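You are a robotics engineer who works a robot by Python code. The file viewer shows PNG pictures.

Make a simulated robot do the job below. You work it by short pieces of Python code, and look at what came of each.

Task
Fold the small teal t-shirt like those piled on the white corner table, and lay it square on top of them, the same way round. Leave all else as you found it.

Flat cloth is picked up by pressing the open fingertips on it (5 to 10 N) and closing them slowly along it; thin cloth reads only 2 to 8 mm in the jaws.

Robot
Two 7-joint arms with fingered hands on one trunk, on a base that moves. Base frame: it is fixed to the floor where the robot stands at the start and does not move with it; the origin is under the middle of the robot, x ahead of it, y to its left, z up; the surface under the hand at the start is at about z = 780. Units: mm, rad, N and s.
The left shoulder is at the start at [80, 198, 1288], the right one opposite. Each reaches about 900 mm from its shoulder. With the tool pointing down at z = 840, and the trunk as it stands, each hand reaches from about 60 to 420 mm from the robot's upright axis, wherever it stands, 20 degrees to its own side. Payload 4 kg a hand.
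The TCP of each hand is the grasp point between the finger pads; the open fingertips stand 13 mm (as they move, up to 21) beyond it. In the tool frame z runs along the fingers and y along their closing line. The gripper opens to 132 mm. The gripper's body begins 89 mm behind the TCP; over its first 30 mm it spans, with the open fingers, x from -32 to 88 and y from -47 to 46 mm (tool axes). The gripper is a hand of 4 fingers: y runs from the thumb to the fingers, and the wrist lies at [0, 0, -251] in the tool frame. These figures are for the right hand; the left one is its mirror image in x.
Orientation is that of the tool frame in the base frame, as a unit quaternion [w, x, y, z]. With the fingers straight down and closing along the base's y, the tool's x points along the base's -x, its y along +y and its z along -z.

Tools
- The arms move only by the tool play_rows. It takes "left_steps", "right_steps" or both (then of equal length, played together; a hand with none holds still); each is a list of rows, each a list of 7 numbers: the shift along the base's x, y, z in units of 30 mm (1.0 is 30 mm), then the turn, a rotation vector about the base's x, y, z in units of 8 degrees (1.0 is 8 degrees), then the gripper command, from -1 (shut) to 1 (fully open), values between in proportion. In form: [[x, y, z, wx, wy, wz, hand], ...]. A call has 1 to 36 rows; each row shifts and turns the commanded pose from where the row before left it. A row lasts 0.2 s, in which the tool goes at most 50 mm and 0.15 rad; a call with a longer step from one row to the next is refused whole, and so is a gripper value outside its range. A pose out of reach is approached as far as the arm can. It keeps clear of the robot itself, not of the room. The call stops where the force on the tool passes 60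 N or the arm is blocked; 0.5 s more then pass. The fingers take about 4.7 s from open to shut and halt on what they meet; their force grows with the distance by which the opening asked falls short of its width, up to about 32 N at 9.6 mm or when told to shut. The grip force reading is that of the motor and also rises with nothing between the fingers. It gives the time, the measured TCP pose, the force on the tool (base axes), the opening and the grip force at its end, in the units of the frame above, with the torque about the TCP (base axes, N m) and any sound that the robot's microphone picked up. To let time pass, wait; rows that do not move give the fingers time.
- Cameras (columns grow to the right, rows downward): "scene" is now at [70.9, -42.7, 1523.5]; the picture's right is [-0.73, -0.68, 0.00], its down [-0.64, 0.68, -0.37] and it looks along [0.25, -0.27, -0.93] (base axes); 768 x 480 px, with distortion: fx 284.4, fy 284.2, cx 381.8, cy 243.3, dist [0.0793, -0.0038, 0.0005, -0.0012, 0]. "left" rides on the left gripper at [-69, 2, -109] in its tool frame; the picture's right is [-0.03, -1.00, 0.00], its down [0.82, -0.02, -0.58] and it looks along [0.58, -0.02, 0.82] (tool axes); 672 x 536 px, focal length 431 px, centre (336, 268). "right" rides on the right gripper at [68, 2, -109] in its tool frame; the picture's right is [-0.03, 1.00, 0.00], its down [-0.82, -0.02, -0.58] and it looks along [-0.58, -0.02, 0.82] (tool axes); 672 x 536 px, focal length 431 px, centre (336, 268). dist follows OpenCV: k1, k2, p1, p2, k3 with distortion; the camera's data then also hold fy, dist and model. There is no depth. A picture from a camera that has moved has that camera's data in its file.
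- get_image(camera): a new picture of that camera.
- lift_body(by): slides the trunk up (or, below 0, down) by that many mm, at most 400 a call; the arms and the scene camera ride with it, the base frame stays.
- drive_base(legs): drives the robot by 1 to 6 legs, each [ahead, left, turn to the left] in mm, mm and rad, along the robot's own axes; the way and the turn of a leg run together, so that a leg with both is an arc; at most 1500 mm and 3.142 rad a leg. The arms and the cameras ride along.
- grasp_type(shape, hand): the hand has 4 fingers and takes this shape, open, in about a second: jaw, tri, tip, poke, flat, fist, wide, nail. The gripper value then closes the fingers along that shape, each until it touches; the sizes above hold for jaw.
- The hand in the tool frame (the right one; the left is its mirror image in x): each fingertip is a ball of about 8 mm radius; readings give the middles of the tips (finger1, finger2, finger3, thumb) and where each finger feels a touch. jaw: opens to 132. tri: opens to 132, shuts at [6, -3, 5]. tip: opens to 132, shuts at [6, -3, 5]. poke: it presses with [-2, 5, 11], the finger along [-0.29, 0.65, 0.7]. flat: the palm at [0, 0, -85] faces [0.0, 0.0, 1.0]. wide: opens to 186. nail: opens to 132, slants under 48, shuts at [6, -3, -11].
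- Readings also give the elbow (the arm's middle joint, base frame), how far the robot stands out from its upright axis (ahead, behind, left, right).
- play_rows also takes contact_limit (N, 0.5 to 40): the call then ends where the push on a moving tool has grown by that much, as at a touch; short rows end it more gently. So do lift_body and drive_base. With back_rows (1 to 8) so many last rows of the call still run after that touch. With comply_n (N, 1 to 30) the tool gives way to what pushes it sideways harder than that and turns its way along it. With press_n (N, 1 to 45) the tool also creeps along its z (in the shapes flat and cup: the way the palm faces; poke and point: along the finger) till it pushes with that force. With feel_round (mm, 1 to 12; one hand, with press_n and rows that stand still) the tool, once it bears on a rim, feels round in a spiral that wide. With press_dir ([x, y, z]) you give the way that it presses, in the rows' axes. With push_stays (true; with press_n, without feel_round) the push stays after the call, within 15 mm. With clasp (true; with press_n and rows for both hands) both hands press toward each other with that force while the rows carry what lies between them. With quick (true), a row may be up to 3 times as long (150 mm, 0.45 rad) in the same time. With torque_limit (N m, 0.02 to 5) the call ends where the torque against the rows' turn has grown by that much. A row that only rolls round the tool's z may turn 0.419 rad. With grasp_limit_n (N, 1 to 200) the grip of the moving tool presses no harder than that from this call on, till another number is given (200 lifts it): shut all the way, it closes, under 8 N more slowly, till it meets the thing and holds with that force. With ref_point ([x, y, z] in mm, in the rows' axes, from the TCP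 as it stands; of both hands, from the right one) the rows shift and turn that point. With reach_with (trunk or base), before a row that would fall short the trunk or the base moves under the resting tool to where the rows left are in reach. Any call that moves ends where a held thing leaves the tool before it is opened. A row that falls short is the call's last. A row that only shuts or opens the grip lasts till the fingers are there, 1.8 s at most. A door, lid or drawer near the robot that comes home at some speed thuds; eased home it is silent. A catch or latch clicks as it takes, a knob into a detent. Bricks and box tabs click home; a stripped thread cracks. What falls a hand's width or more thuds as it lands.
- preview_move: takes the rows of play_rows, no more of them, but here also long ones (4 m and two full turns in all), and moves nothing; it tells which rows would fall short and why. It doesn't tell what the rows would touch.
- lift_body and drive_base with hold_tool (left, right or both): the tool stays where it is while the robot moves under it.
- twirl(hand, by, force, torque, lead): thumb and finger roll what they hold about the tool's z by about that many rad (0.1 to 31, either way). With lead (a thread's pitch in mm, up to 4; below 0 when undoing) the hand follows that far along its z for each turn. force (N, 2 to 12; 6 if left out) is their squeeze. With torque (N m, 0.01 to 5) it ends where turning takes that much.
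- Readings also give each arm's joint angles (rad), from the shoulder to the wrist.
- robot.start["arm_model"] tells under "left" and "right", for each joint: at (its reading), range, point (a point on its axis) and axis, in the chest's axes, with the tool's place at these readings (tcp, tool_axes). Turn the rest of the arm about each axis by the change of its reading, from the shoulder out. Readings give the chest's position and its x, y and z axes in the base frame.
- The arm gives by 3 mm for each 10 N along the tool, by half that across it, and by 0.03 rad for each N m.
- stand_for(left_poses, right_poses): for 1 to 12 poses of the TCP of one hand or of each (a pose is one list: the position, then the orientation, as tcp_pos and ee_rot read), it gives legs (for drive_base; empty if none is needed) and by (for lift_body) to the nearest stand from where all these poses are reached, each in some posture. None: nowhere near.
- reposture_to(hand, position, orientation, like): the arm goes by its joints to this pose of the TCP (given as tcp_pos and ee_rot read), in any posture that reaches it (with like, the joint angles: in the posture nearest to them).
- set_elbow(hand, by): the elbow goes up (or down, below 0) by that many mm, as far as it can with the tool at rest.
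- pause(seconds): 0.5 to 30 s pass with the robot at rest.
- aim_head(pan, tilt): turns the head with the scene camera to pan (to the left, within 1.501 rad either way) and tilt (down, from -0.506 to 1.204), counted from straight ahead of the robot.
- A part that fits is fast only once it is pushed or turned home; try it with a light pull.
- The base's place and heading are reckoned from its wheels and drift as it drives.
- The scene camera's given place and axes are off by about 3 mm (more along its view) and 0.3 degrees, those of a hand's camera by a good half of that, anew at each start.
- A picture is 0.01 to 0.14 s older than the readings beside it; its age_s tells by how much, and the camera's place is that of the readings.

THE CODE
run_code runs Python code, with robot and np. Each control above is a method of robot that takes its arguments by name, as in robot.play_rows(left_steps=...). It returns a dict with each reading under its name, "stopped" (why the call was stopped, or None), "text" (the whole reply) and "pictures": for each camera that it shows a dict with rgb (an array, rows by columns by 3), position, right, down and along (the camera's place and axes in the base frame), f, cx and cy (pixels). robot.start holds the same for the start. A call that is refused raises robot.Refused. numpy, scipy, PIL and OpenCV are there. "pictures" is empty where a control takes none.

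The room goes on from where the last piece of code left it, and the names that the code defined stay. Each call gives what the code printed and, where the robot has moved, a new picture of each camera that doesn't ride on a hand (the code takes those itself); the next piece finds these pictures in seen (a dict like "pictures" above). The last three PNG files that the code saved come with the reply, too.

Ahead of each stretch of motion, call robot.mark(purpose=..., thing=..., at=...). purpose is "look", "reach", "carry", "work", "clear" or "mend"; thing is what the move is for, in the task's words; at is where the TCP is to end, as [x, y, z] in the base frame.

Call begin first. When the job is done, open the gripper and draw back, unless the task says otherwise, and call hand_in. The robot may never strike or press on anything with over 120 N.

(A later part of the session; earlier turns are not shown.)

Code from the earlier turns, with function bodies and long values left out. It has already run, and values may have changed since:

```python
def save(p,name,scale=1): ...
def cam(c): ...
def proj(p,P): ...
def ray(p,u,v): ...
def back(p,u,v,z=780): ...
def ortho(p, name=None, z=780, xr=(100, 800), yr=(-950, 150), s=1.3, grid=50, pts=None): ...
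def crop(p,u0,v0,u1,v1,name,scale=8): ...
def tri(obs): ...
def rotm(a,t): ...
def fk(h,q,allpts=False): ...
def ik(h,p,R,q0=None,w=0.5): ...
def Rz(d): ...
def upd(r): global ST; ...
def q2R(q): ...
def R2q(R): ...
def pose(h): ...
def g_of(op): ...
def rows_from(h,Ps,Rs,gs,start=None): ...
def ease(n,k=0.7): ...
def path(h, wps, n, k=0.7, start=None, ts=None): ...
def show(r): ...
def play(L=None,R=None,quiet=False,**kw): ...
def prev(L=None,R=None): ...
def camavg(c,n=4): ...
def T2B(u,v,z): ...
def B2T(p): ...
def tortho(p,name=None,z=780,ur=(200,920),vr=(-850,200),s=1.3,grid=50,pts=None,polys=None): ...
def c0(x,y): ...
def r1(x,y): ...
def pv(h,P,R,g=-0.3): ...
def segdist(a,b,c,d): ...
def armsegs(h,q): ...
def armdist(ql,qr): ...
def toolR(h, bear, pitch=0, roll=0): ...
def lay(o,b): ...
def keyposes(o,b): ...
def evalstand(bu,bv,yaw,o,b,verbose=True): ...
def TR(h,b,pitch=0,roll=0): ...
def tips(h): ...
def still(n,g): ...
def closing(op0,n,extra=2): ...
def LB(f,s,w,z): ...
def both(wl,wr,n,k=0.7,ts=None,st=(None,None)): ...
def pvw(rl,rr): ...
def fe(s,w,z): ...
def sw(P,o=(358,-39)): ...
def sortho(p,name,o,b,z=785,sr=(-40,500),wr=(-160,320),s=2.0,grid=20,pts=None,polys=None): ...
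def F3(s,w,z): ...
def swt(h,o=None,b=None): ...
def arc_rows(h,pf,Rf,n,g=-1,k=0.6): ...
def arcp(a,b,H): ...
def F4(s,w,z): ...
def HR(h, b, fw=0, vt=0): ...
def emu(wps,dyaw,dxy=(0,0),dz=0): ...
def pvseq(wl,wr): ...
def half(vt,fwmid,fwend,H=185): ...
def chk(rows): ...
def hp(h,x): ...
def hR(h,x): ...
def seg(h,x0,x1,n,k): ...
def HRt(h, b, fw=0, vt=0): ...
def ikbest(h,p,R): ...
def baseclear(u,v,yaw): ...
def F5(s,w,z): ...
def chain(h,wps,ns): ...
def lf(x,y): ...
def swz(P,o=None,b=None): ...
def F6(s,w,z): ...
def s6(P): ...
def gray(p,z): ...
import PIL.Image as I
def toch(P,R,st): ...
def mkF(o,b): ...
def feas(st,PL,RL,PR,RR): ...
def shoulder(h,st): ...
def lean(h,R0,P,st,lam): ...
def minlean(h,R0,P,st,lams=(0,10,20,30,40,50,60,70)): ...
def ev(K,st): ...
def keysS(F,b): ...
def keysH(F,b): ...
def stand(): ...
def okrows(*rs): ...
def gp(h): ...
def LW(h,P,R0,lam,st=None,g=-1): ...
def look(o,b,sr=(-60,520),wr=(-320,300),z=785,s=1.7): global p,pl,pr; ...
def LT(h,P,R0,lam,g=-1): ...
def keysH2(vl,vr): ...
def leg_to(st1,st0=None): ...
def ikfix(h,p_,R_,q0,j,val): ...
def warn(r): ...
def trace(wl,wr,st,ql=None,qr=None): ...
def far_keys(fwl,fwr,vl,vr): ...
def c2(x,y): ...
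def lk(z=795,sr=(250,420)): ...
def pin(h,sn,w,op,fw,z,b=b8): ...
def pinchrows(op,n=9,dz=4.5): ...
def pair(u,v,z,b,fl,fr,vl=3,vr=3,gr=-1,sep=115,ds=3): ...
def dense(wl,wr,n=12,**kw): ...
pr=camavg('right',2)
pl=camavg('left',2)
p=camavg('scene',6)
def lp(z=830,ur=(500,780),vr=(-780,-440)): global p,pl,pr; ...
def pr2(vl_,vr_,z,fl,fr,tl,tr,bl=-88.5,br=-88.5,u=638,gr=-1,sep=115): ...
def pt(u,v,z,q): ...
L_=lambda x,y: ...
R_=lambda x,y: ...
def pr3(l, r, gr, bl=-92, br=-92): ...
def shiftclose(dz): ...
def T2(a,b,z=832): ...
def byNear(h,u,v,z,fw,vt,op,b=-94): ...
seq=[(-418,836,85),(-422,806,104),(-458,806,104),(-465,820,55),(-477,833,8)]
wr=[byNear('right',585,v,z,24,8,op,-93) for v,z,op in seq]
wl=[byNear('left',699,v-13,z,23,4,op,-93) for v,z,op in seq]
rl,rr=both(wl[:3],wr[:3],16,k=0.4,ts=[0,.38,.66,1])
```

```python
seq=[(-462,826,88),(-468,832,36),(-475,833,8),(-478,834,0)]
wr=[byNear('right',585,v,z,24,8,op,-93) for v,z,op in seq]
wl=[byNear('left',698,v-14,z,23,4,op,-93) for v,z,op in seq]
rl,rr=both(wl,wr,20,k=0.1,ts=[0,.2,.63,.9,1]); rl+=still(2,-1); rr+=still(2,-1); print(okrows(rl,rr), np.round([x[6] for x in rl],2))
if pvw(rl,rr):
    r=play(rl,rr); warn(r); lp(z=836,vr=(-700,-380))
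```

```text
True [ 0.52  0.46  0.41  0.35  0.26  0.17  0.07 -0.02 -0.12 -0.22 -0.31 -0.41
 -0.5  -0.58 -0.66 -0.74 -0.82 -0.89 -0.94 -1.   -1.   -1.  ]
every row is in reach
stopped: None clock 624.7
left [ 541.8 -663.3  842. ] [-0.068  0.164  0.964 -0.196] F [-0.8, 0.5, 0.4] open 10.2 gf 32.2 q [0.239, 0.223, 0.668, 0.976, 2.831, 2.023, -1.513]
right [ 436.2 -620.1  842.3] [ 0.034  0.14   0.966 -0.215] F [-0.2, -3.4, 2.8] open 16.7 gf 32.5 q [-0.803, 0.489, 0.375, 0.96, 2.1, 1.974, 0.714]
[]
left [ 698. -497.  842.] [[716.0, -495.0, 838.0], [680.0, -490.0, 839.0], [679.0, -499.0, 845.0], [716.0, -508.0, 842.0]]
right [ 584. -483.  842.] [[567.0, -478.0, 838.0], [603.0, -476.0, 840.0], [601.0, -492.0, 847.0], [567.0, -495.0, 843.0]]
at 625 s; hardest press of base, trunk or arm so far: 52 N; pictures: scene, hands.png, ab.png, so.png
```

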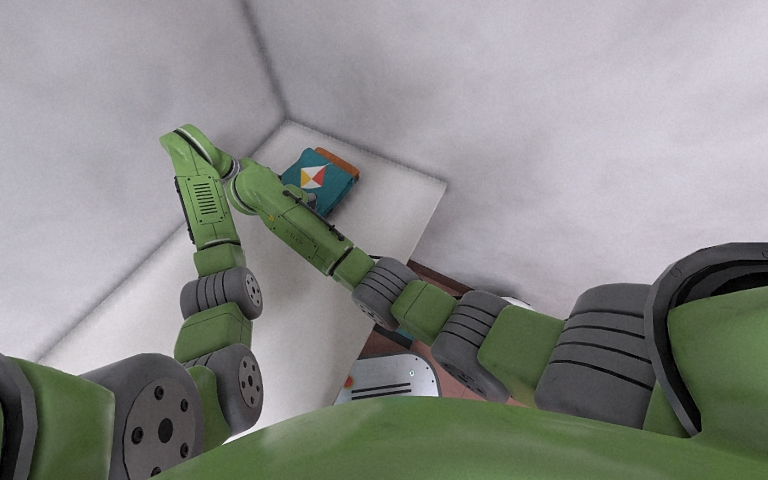

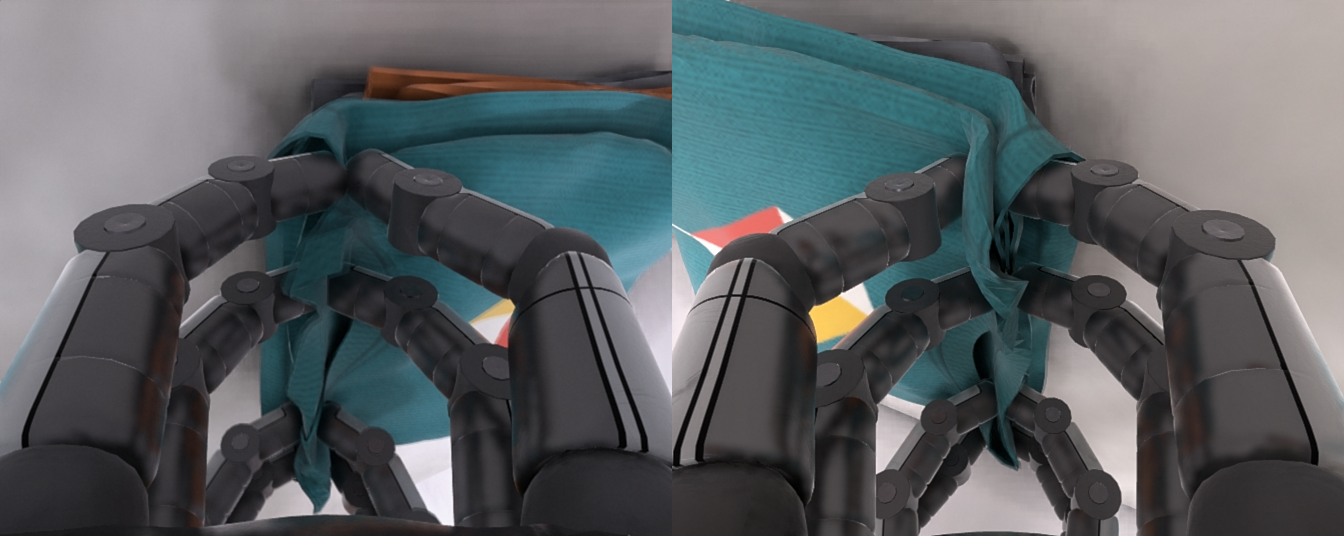

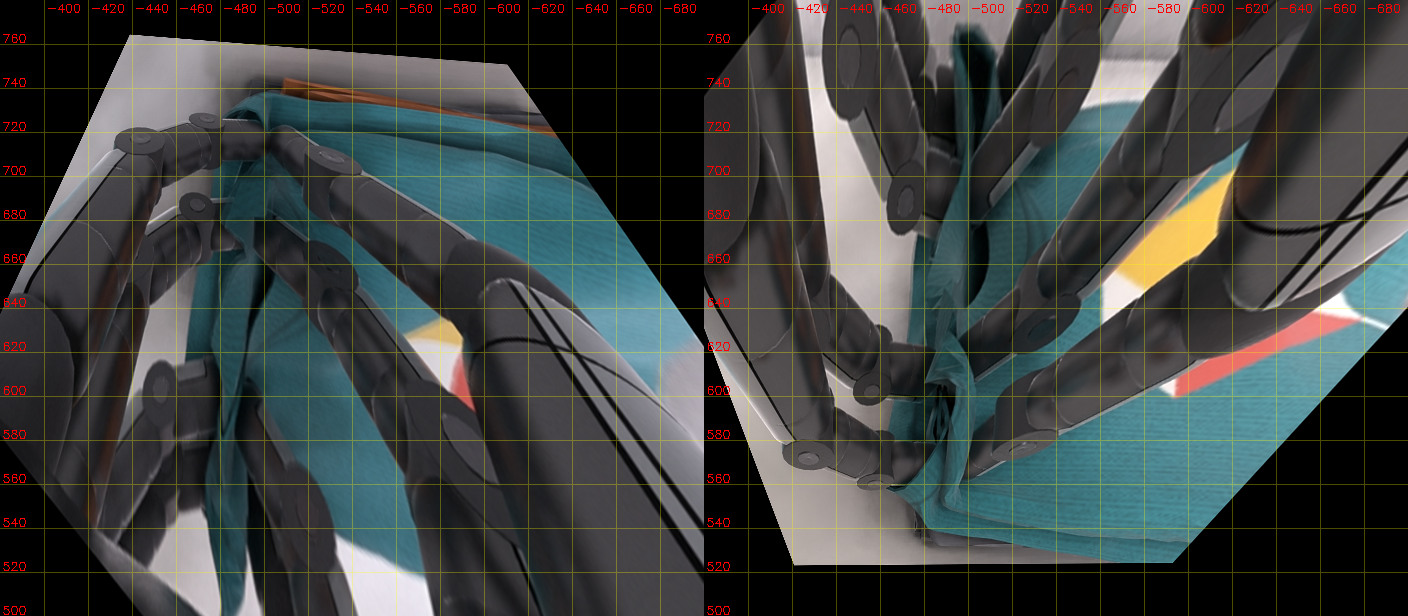

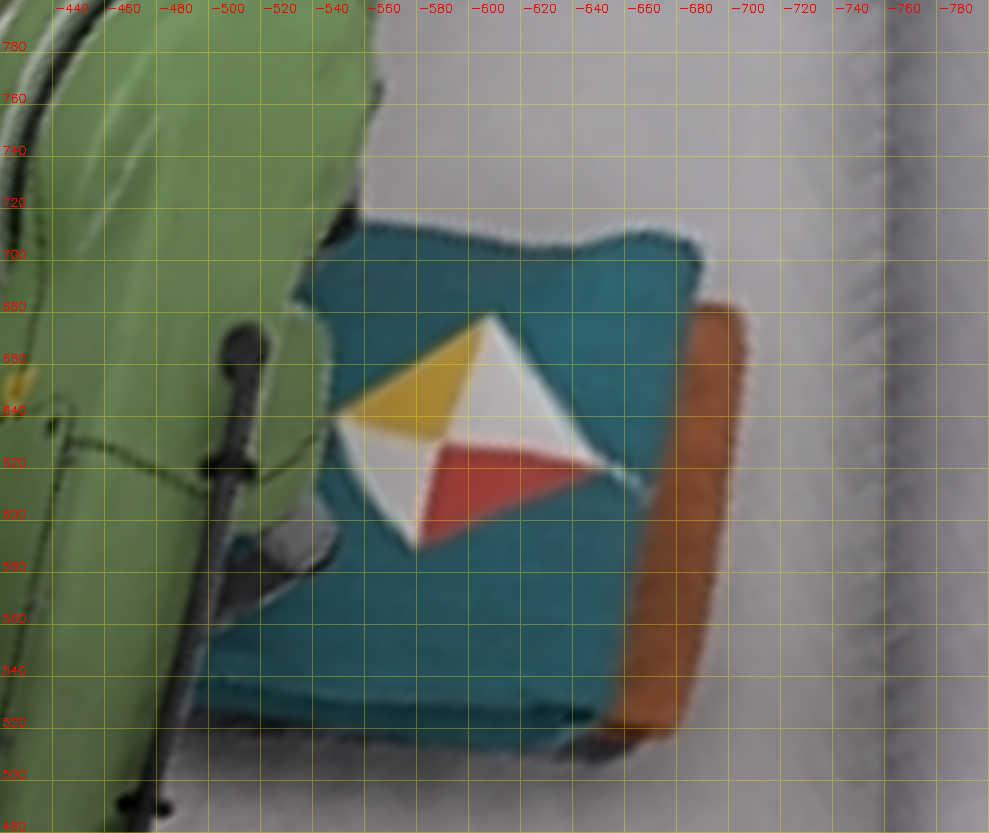

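```python
W=[pr2(-526,-513,876,23,24,3,8,-93,-93,u=640,sep=114),pr2(-586,-575,921,25,25,0,8,-93,-93,u=638,sep=114),pr2(-634,-626,966,27,27,-2,9,-93,-93,u=636,sep=114),pr2(-662,-656,1008,28,28,-3,10,-93,-93,u=633,sep=114)]
wl=[w[0] for w in W]; wr=[w[1] for w in W]
ts=[0,.2,.5,.78,1]
trace(wl,wr,stand())
rl,rr=both(wl,wr,20,k=0.6,ts=ts); print(okrows(rl,rr),chk(rl),chk(rr))
if pvw(rl,rr):
    robot.mark(purpose='carry',thing='small teal t-shirt',at=T2B(638,-535,845).tolist())
    r=play(rl,rr); warn(r); lp(z=816)
```

```text
0.0 0.0 [ 0.19  0.32  0.67  0.92  2.78  2.05 -1.46] [-0.74  0.52  0.42  0.95  2.09  2.03  0.61] 108 [131. 209.] [ 140. -140.]
0.0 0.0 [ 0.1   0.49  0.62  0.85  2.78  1.98 -1.34] [-0.64  0.6   0.44  0.9   2.08  2.05  0.48] 112 [157. 207.] [ 154. -140.]
0.0 0.0 [ 0.04  0.65  0.56  0.77  2.78  1.93 -1.25] [-0.57  0.68  0.46  0.86  2.08  2.04  0.39] 116 [180. 203.] [ 167. -140.]
0.0 0.0 [ 0.01  0.78  0.52  0.7   2.77  1.92 -1.21] [-0.52  0.74  0.49  0.83  2.08  2.07  0.32] 119 [197. 200.] [ 177. -140.]
True (np.float64(16.9), np.float64(0.014)) (np.float64(17.3), np.float64(0.009))
every row is in reach
stopped: None clock 632.6
left [ 490.1 -821.4 1008.5] [-0.011  0.144  0.961 -0.238] F [-2.9, 2.9, 0.5] open 7.1 gf 31.9 q [0.002, 0.77, 0.545, 0.71, 2.738, 1.951, -1.206]
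right [ 382.5 -784.8 1007.5] [ 0.044  0.133  0.958 -0.252] F [1.0, -2.2, -2.8] open 16.3 gf 31.7 q [-0.524, 0.728, 0.504, 0.841, 2.059, 2.087, 0.302]
[]
left [ 689. -663. 1008.] [[708.0, -660.0, 1007.0], [672.0, -658.0, 1000.0], [671.0, -665.0, 1007.0], [707.0, -675.0, 1011.0]]
right [ 576. -656. 1008.] [[559.0, -652.0, 1002.0], [594.0, -649.0, 1005.0], [593.0, -664.0, 1013.0], [559.0, -668.0, 1008.0]]
at 633 s; hardest press of base, trunk or arm so far: 52 N; pictures: scene, hands.png, ab.png, so.png
```

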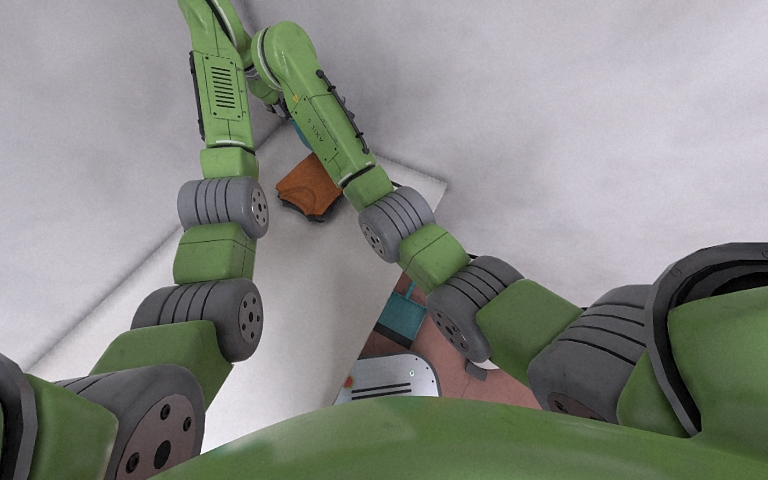

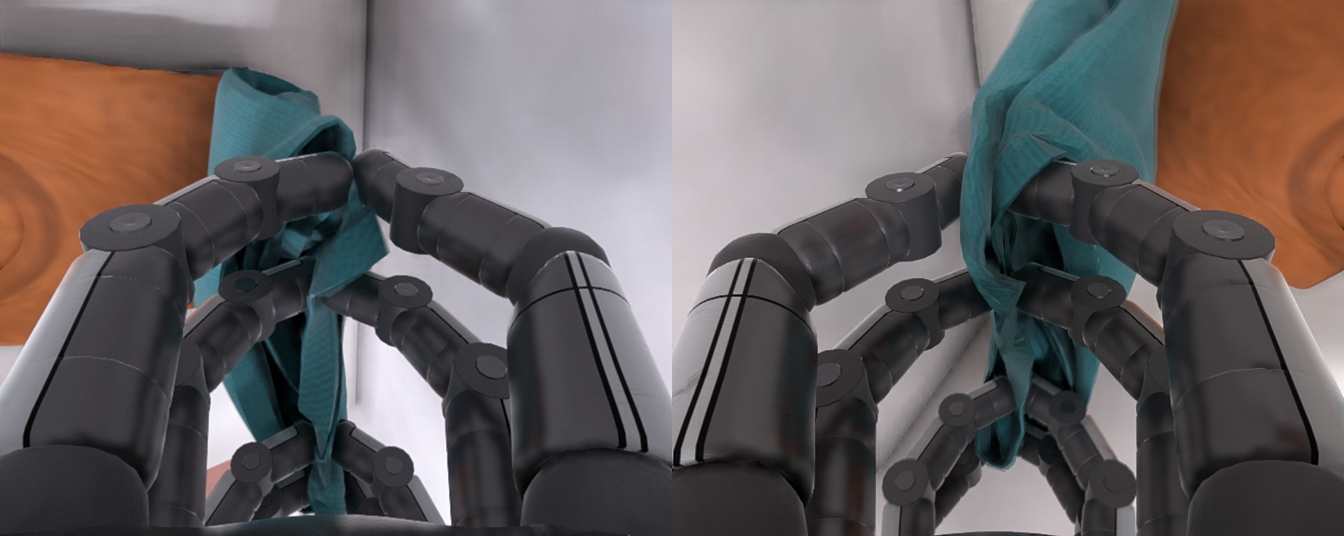

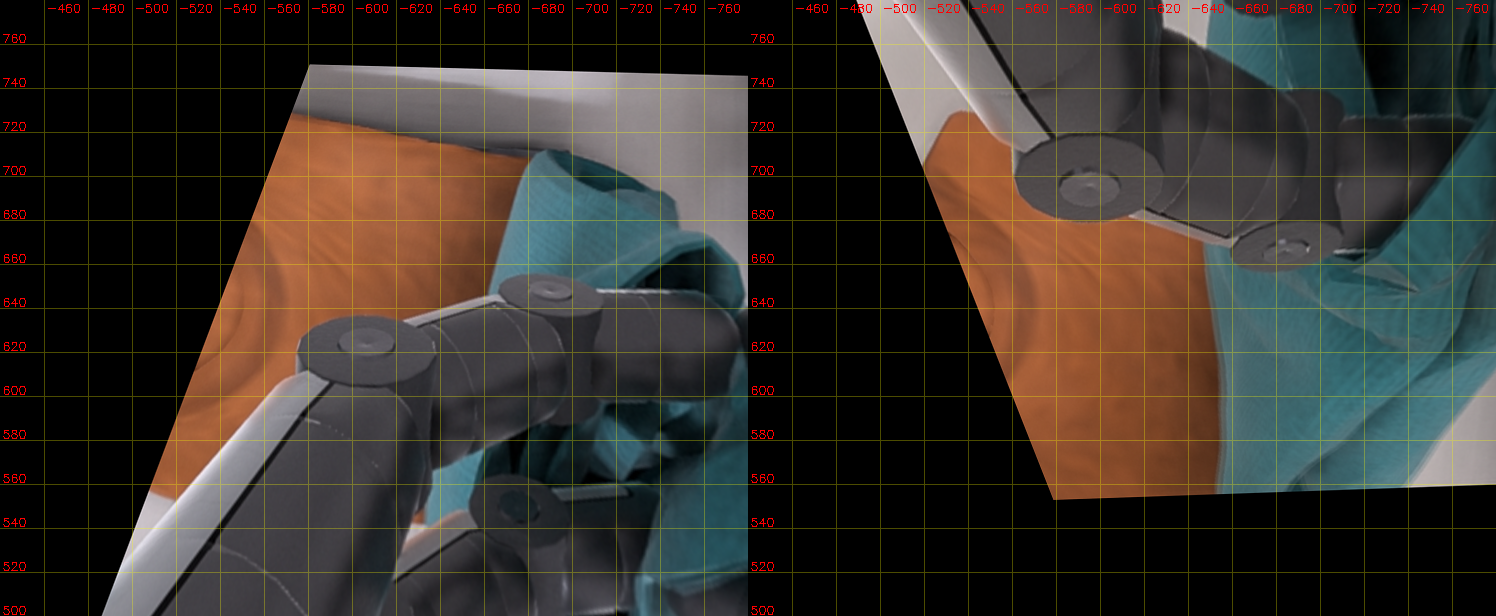

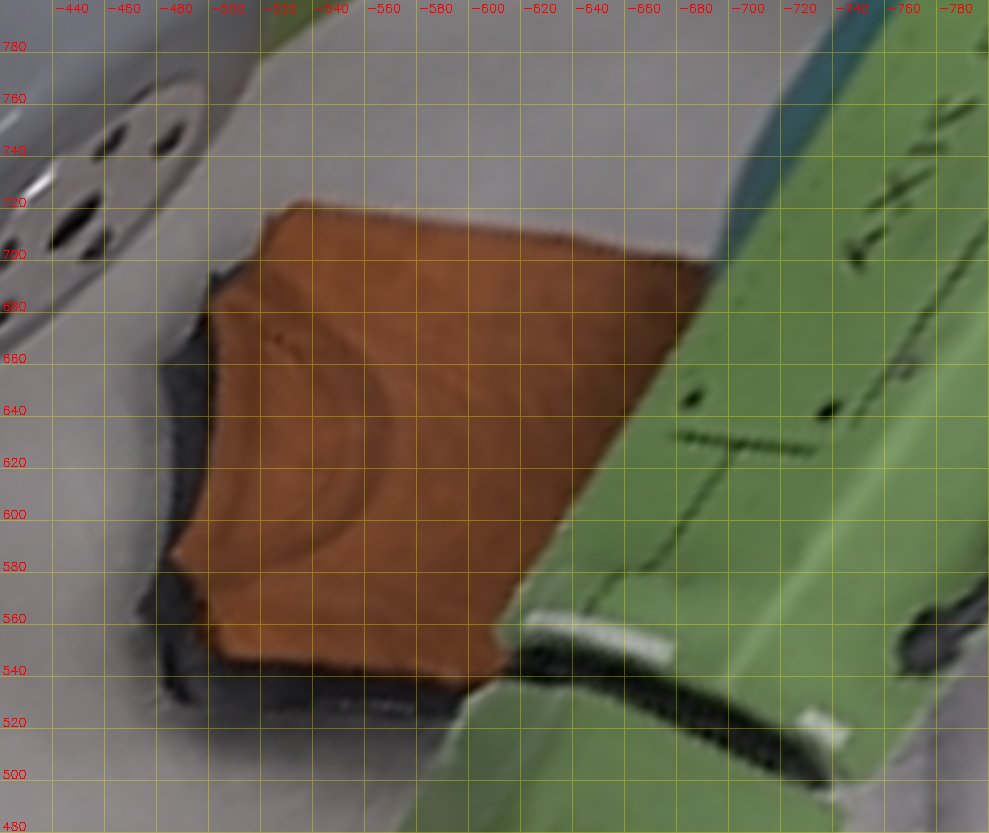

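```python
I.fromarray(pl['rgb'][40:536,160:440].astype(np.uint8)).resize((700,1240),I.LANCZOS).point(lambda x:min(255,int(x*1.3))).save('cl.png')
I.fromarray(pr['rgb'][0:496,260:540].astype(np.uint8)).resize((700,1240),I.LANCZOS).point(lambda x:min(255,int(x*1.4))).save('cr.png')
I.fromarray(p['rgb'][80:230,240:380].astype(np.uint8)).resize((980,1050),I.LANCZOS).save('sc.png')
```

```text
at 633 s; hardest press of base, trunk or arm so far: 52 N; pictures: cl.png, cr.png, sc.png
```

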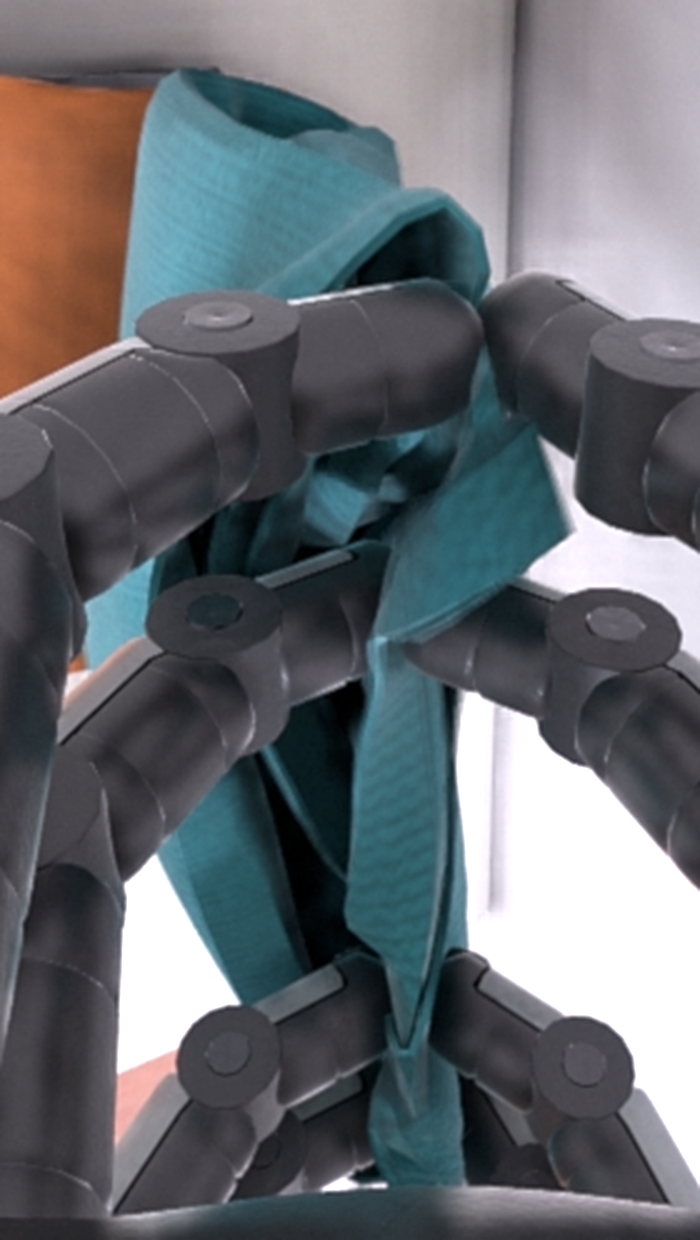

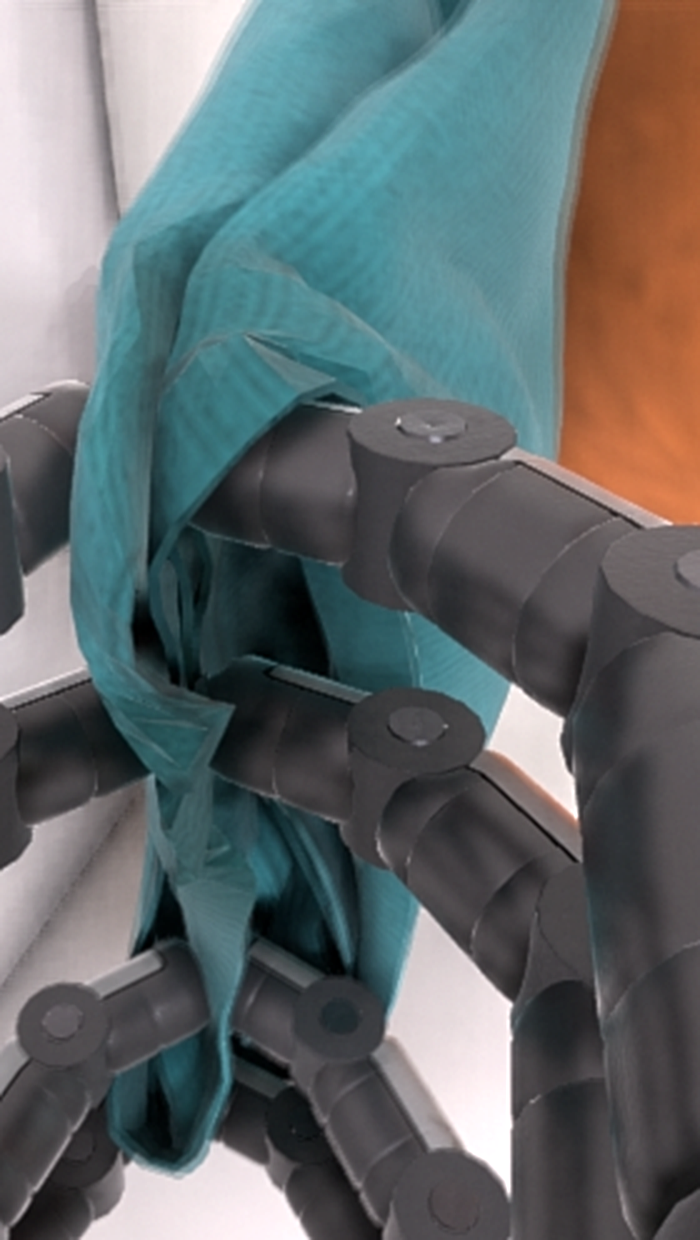

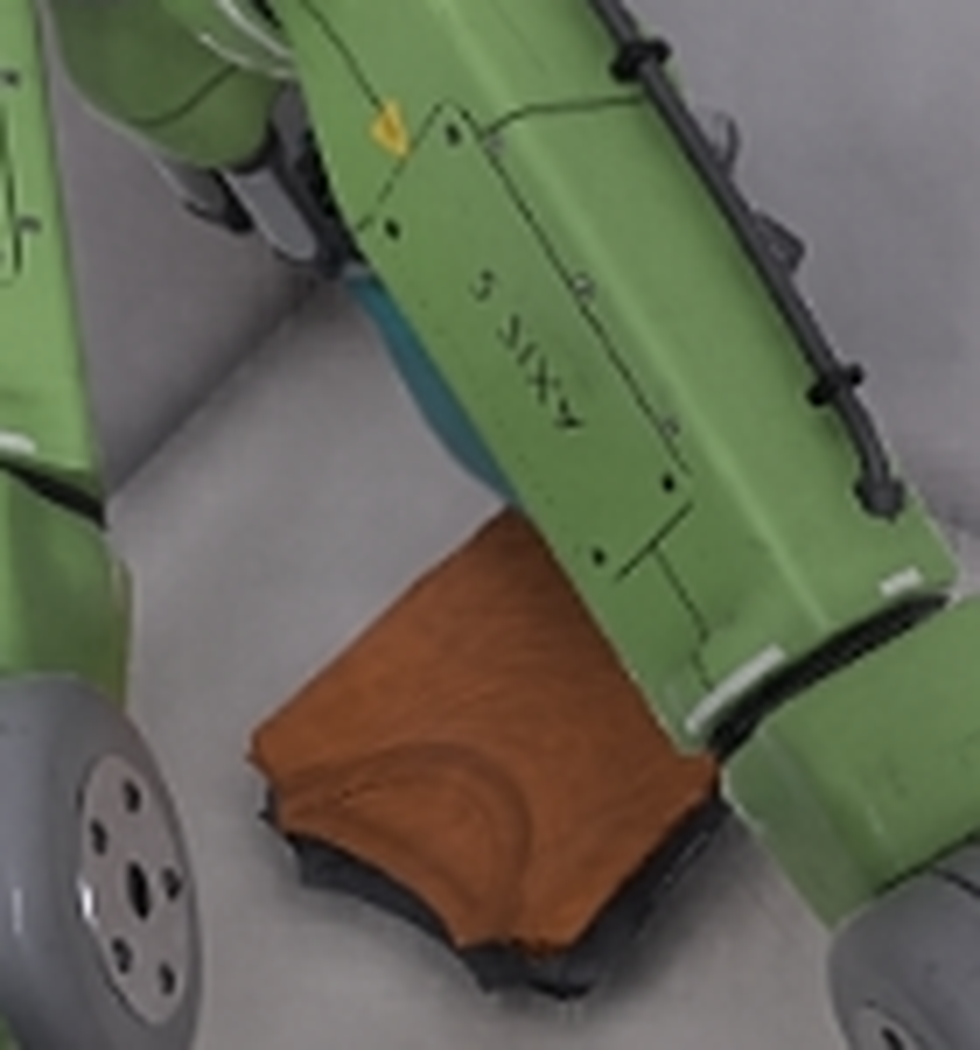

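```python
W=[pr2(-674,-677,997,28,28,-3,10,-93,-93,u=635,sep=114),pr2(-655,-654,963,27,27,-2,9,-93,-93,u=635,sep=114),pr2(-597,-591,921,25,25,0,8,-93,-93,u=638,sep=114),pr2(-558,-549,881,23,23,2,7,-93,-93,u=640,sep=114),pr2(-534,-524,848,20,20,3,6,-93,-93,u=642,sep=114)]
wl=[w[0] for w in W]; wr=[w[1] for w in W]
trace(wl,wr,stand())
rl,rr=both(wl[:3],wr[:3],18,k=0.5,ts=[0,.28,.56,1]); print(okrows(rl,rr))
if pvw(rl,rr):
    r=play(rl,rr); warn(r); lp(z=825)
```

```text
0.0 0.0 [-0.    0.84  0.46  0.66  2.8   1.85 -1.18] [-0.49  0.8   0.42  0.79  2.14  1.98  0.35] 124 [203. 198.] [ 184. -140.]
0.0 0.0 [ 0.02  0.75  0.48  0.7   2.81  1.85 -1.2 ] [-0.52  0.74  0.41  0.82  2.14  1.97  0.41] 120 [192. 201.] [ 176. -140.]
0.0 0.0 [ 0.09  0.54  0.57  0.83  2.79  1.96 -1.32] [-0.61  0.63  0.42  0.88  2.11  2.02  0.48] 115 [164. 206.] [ 159. -139.]
0.0 0.0 [ 0.14  0.43  0.59  0.86  2.8   1.98 -1.39] [-0.68  0.59  0.38  0.89  2.13  2.    0.58] 111 [148. 208.] [ 152. -138.]
0.0 0.0 [ 0.16  0.4   0.57  0.85  2.78  1.98 -1.43] [-0.7   0.61  0.33  0.86  2.19  1.96  0.65] 107 [143. 209.] [ 151. -135.]
True
every row is in reach
stopped: None clock 640.3
left [ 513.7 -760.3  920.9] [-0.033  0.155  0.963 -0.217] F [0.4, -4.0, 2.4] open 6.5 gf 32.3 q [0.089, 0.511, 0.592, 0.848, 2.786, 1.965, -1.319]
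right [ 404.4 -723.4  920.5] [ 0.032  0.14   0.963 -0.226] F [-0.9, -2.2, 0.1] open 16.3 gf 31.5 q [-0.621, 0.611, 0.435, 0.899, 2.089, 2.032, 0.473]
[]
left [ 696. -598.  921.] [[713.0, -597.0, 918.0], [678.0, -591.0, 913.0], [677.0, -599.0, 920.0], [713.0, -611.0, 921.0]]
right [ 581. -591.  920.] [[564.0, -586.0, 915.0], [599.0, -584.0, 918.0], [598.0, -600.0, 925.0], [563.0, -603.0, 921.0]]
at 641 s; hardest press of base, trunk or arm so far: 52 N; pictures: scene, hands.png, ab.png, so.png
```

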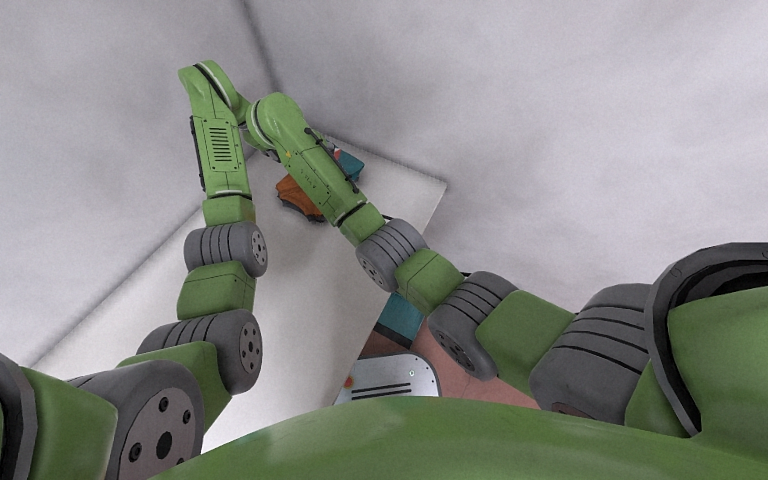

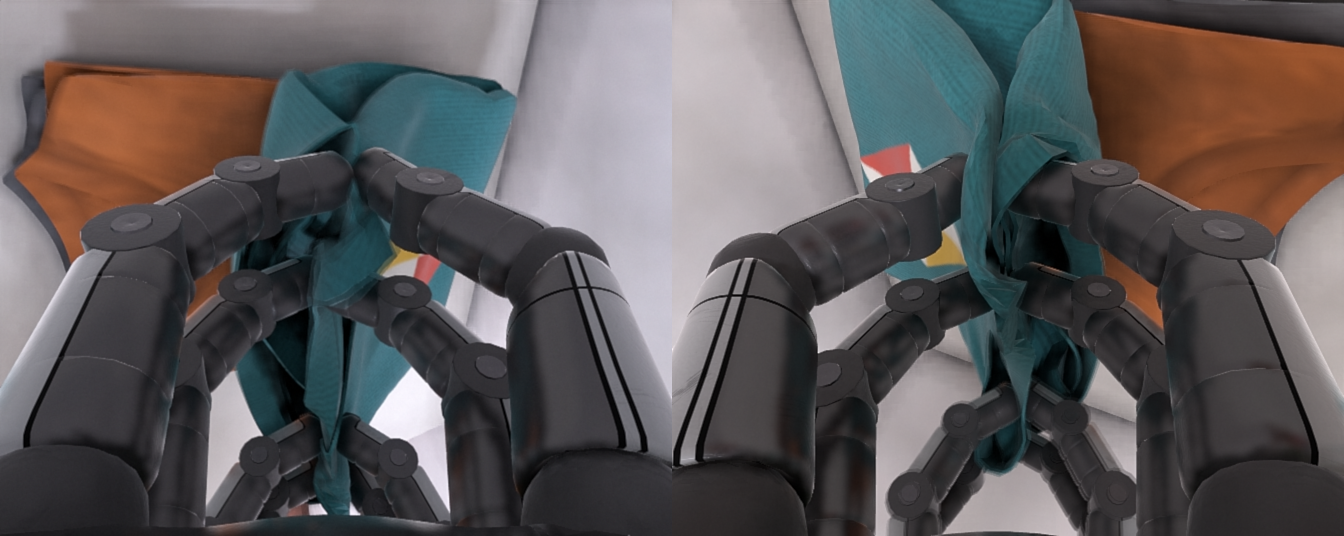

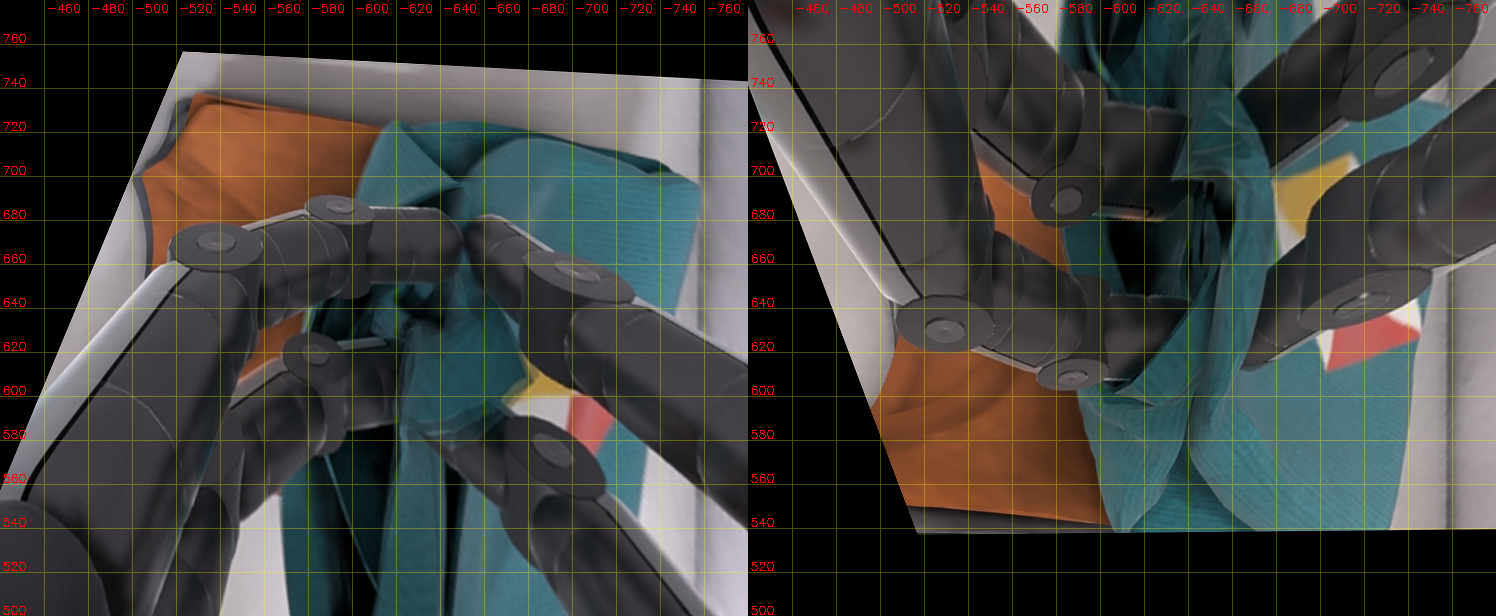

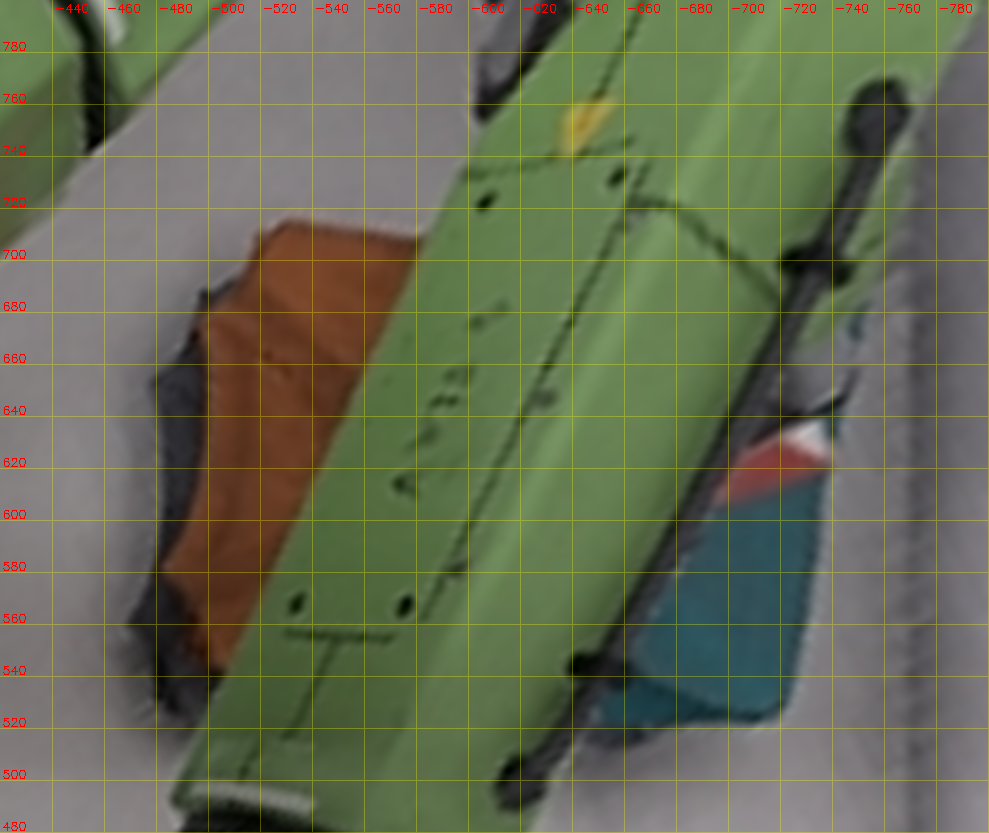

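```python
rl,rr=both(wl[3:],wr[3:],12,k=0.5,ts=[0,.58,1]); print(okrows(rl,rr))
if pvw(rl,rr):
    r=play(rl,rr); warn(r); lp(z=834,vr=(-740,-420))
```

```text
True
every row is in reach
stopped: None clock 647.3
left [ 532.6 -697.7  848. ] [-0.055  0.161  0.971 -0.167] F [-13.4, 15.7, 0.5] open 5.8 gf 32.6 q [0.164, 0.372, 0.597, 0.876, 2.768, 2.004, -1.436]
right [ 426.2 -660.1  848.5] [ 0.025  0.146  0.972 -0.18 ] F [-1.3, -2.4, 1.1] open 16.3 gf 32.1 q [-0.705, 0.586, 0.34, 0.883, 2.178, 1.974, 0.641]
[]
left [ 698. -532.  848.] [[716.0, -531.0, 844.0], [680.0, -527.0, 842.0], [679.0, -533.0, 848.0], [716.0, -545.0, 846.0]]
right [ 585. -524.  848.] [[568.0, -518.0, 844.0], [604.0, -518.0, 846.0], [602.0, -534.0, 852.0], [568.0, -536.0, 849.0]]
at 648 s; hardest press of base, trunk or arm so far: 52 N; pictures: scene, hands.png, ab.png, so.png
```

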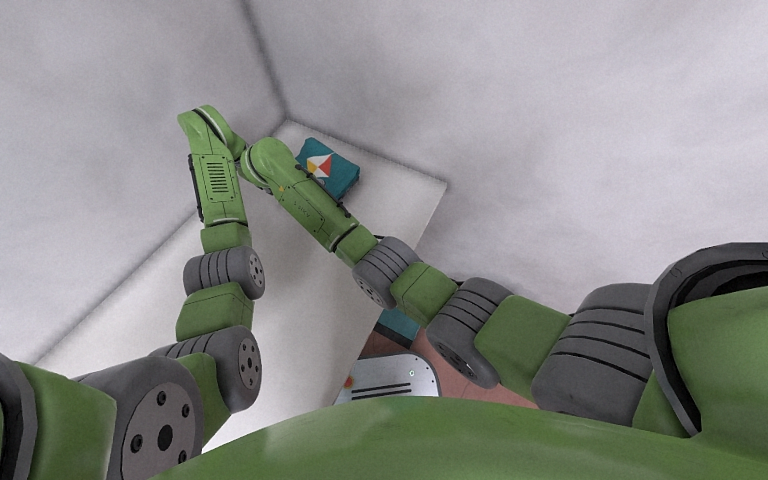

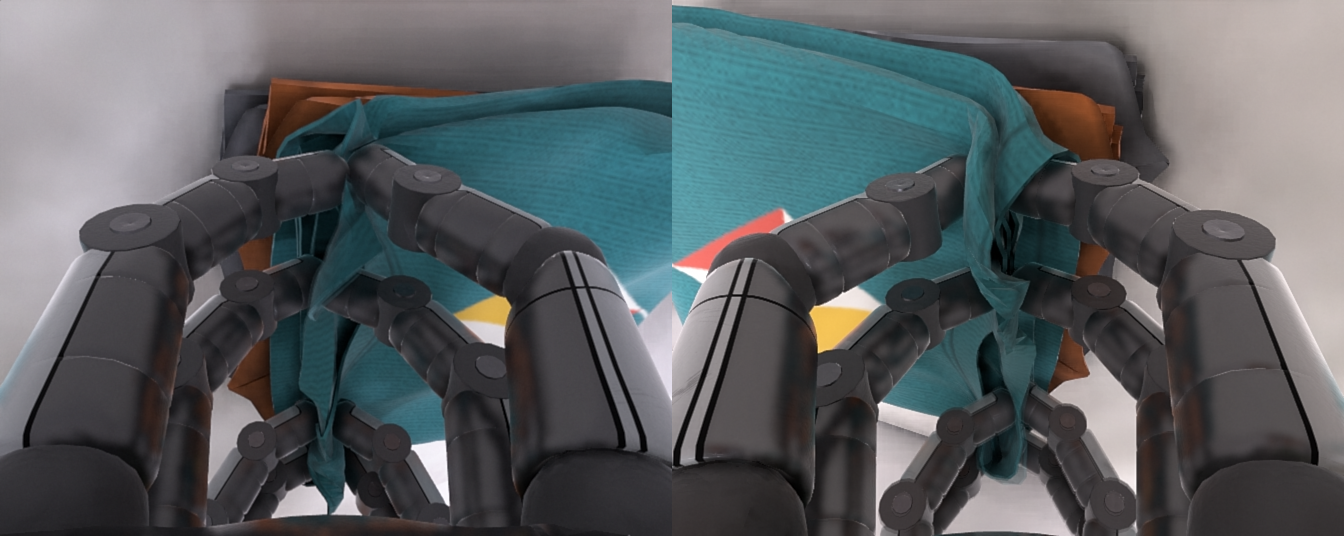

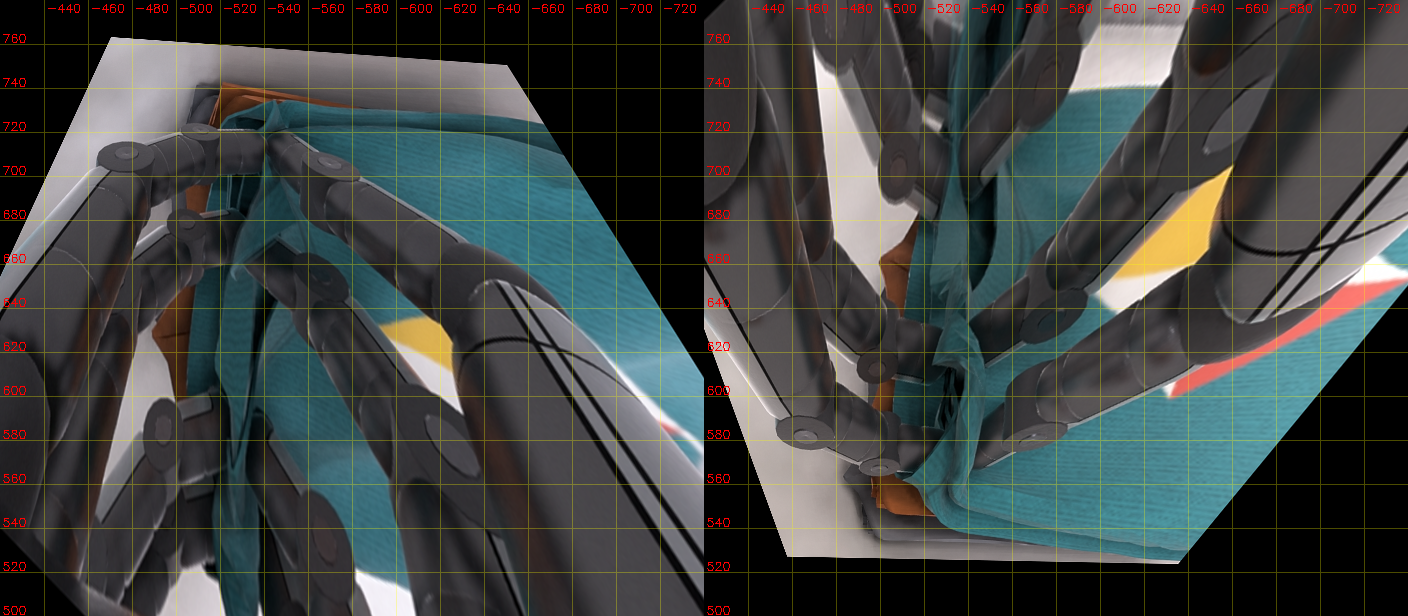

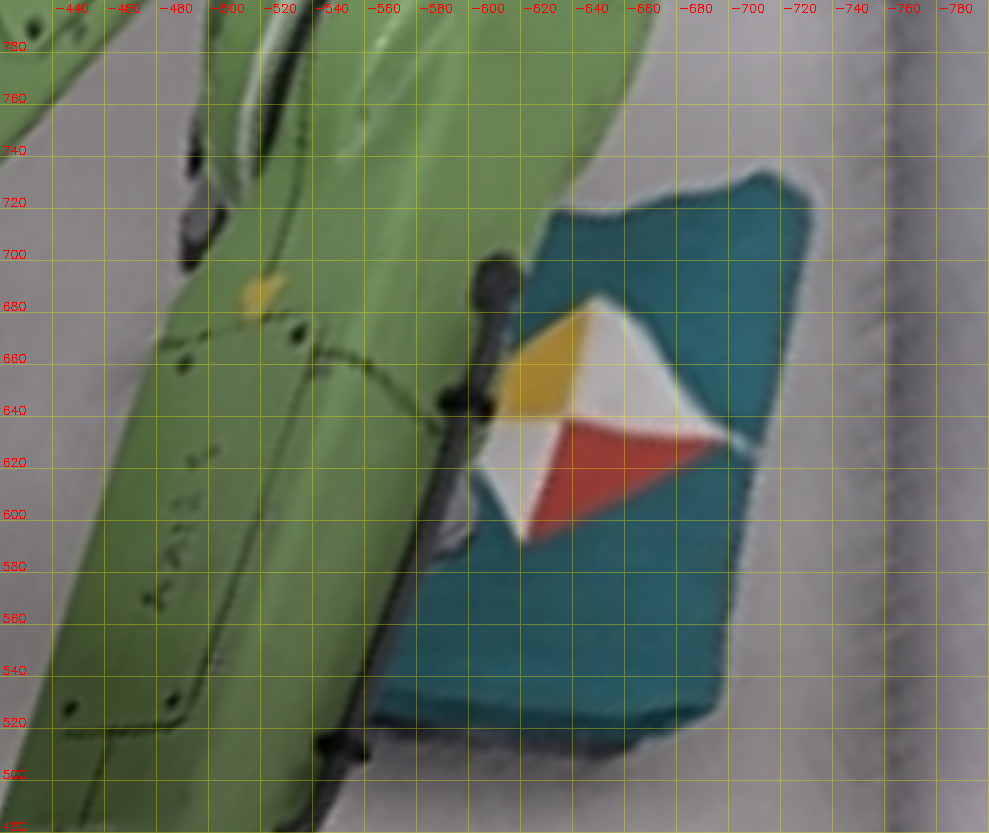

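```python
def byFar(h,u,v,z,fw,vt,op,b=-93):
    e=np.radians(b); S=np.array([np.cos(e),np.sin(e),0]); Z=np.array([0,0,1.]); a=np.radians(fw)
    f=S*np.sin(a)-Z*np.cos(a); c=S*np.cos(a)+Z*np.sin(a)
    P=np.array([u,v,z])-5*f-(max(op,0)/2+8)*c
    return (T2B(*P),HR(h,b,fw,vt),g_of(op))
seq=[(0,848,18,20),(4,849,13,70)]
wl=[byFar('left',698,-541+dv,z,fw,4,op) for dv,z,fw,op in seq]
wr=[byFar('right',584,-534+dv,z+1,fw,6,op) for dv,z,fw,op in seq]
for w in wl+wr: print(np.round(B2T(w[0])))
trace(wl,wr,stand())
rl,rr=both(wl,wr,14,k=0.1,ts=[0,.32,1]); print(okrows(rl,rr))
if pvw(rl,rr):
    robot.mark(purpose='clear',thing='small teal t-shirt',at=T2B(642,-490,846).tolist())
    r=play(rl,rr); warn(r); lp(z=834,vr=(-740,-420))
```

```text
[ 699. -522.  847.]
[ 700. -494.  844.]
[ 585. -515.  848.]
[ 586. -487.  845.]
0.0 0.0 [ 0.17  0.4   0.59  0.84  2.74  2.04 -1.46] [-0.7   0.6   0.33  0.87  2.21  1.98  0.64] 111 [142. 210.] [ 151. -135.]
0.0 0.0 [ 0.18  0.36  0.65  0.82  2.62  2.14 -1.53] [-0.71  0.59  0.34  0.88  2.26  2.04  0.64] 109 [136. 209.] [ 149. -135.]
True
every row is in reach
stopped: None clock 653.3
left [ 545.6 -660.9  843.3] [-0.052  0.163  0.98  -0.106] F [0.1, -1.8, -0.2] open 69.4 gf 0.1 q [0.182, 0.337, 0.667, 0.841, 2.608, 2.157, -1.545]
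right [ 437.  -623.9  844.6] [ 0.031  0.154  0.98  -0.122] F [-0.5, -2.1, 0.6] open 69.4 gf 0.0 q [-0.723, 0.576, 0.358, 0.89, 2.241, 2.058, 0.634]
[]
left [ 701. -494.  843.] [[721.0, -455.0, 826.0], [685.0, -452.0, 830.0], [680.0, -534.0, 848.0], [716.0, -537.0, 847.0]]
right [ 586. -486.  845.] [[572.0, -446.0, 827.0], [606.0, -447.0, 830.0], [602.0, -529.0, 851.0], [566.0, -529.0, 847.0]]
at 653 s; hardest press of base, trunk or arm so far: 52 N; pictures: scene, hands.png, ab.png, so.png
```

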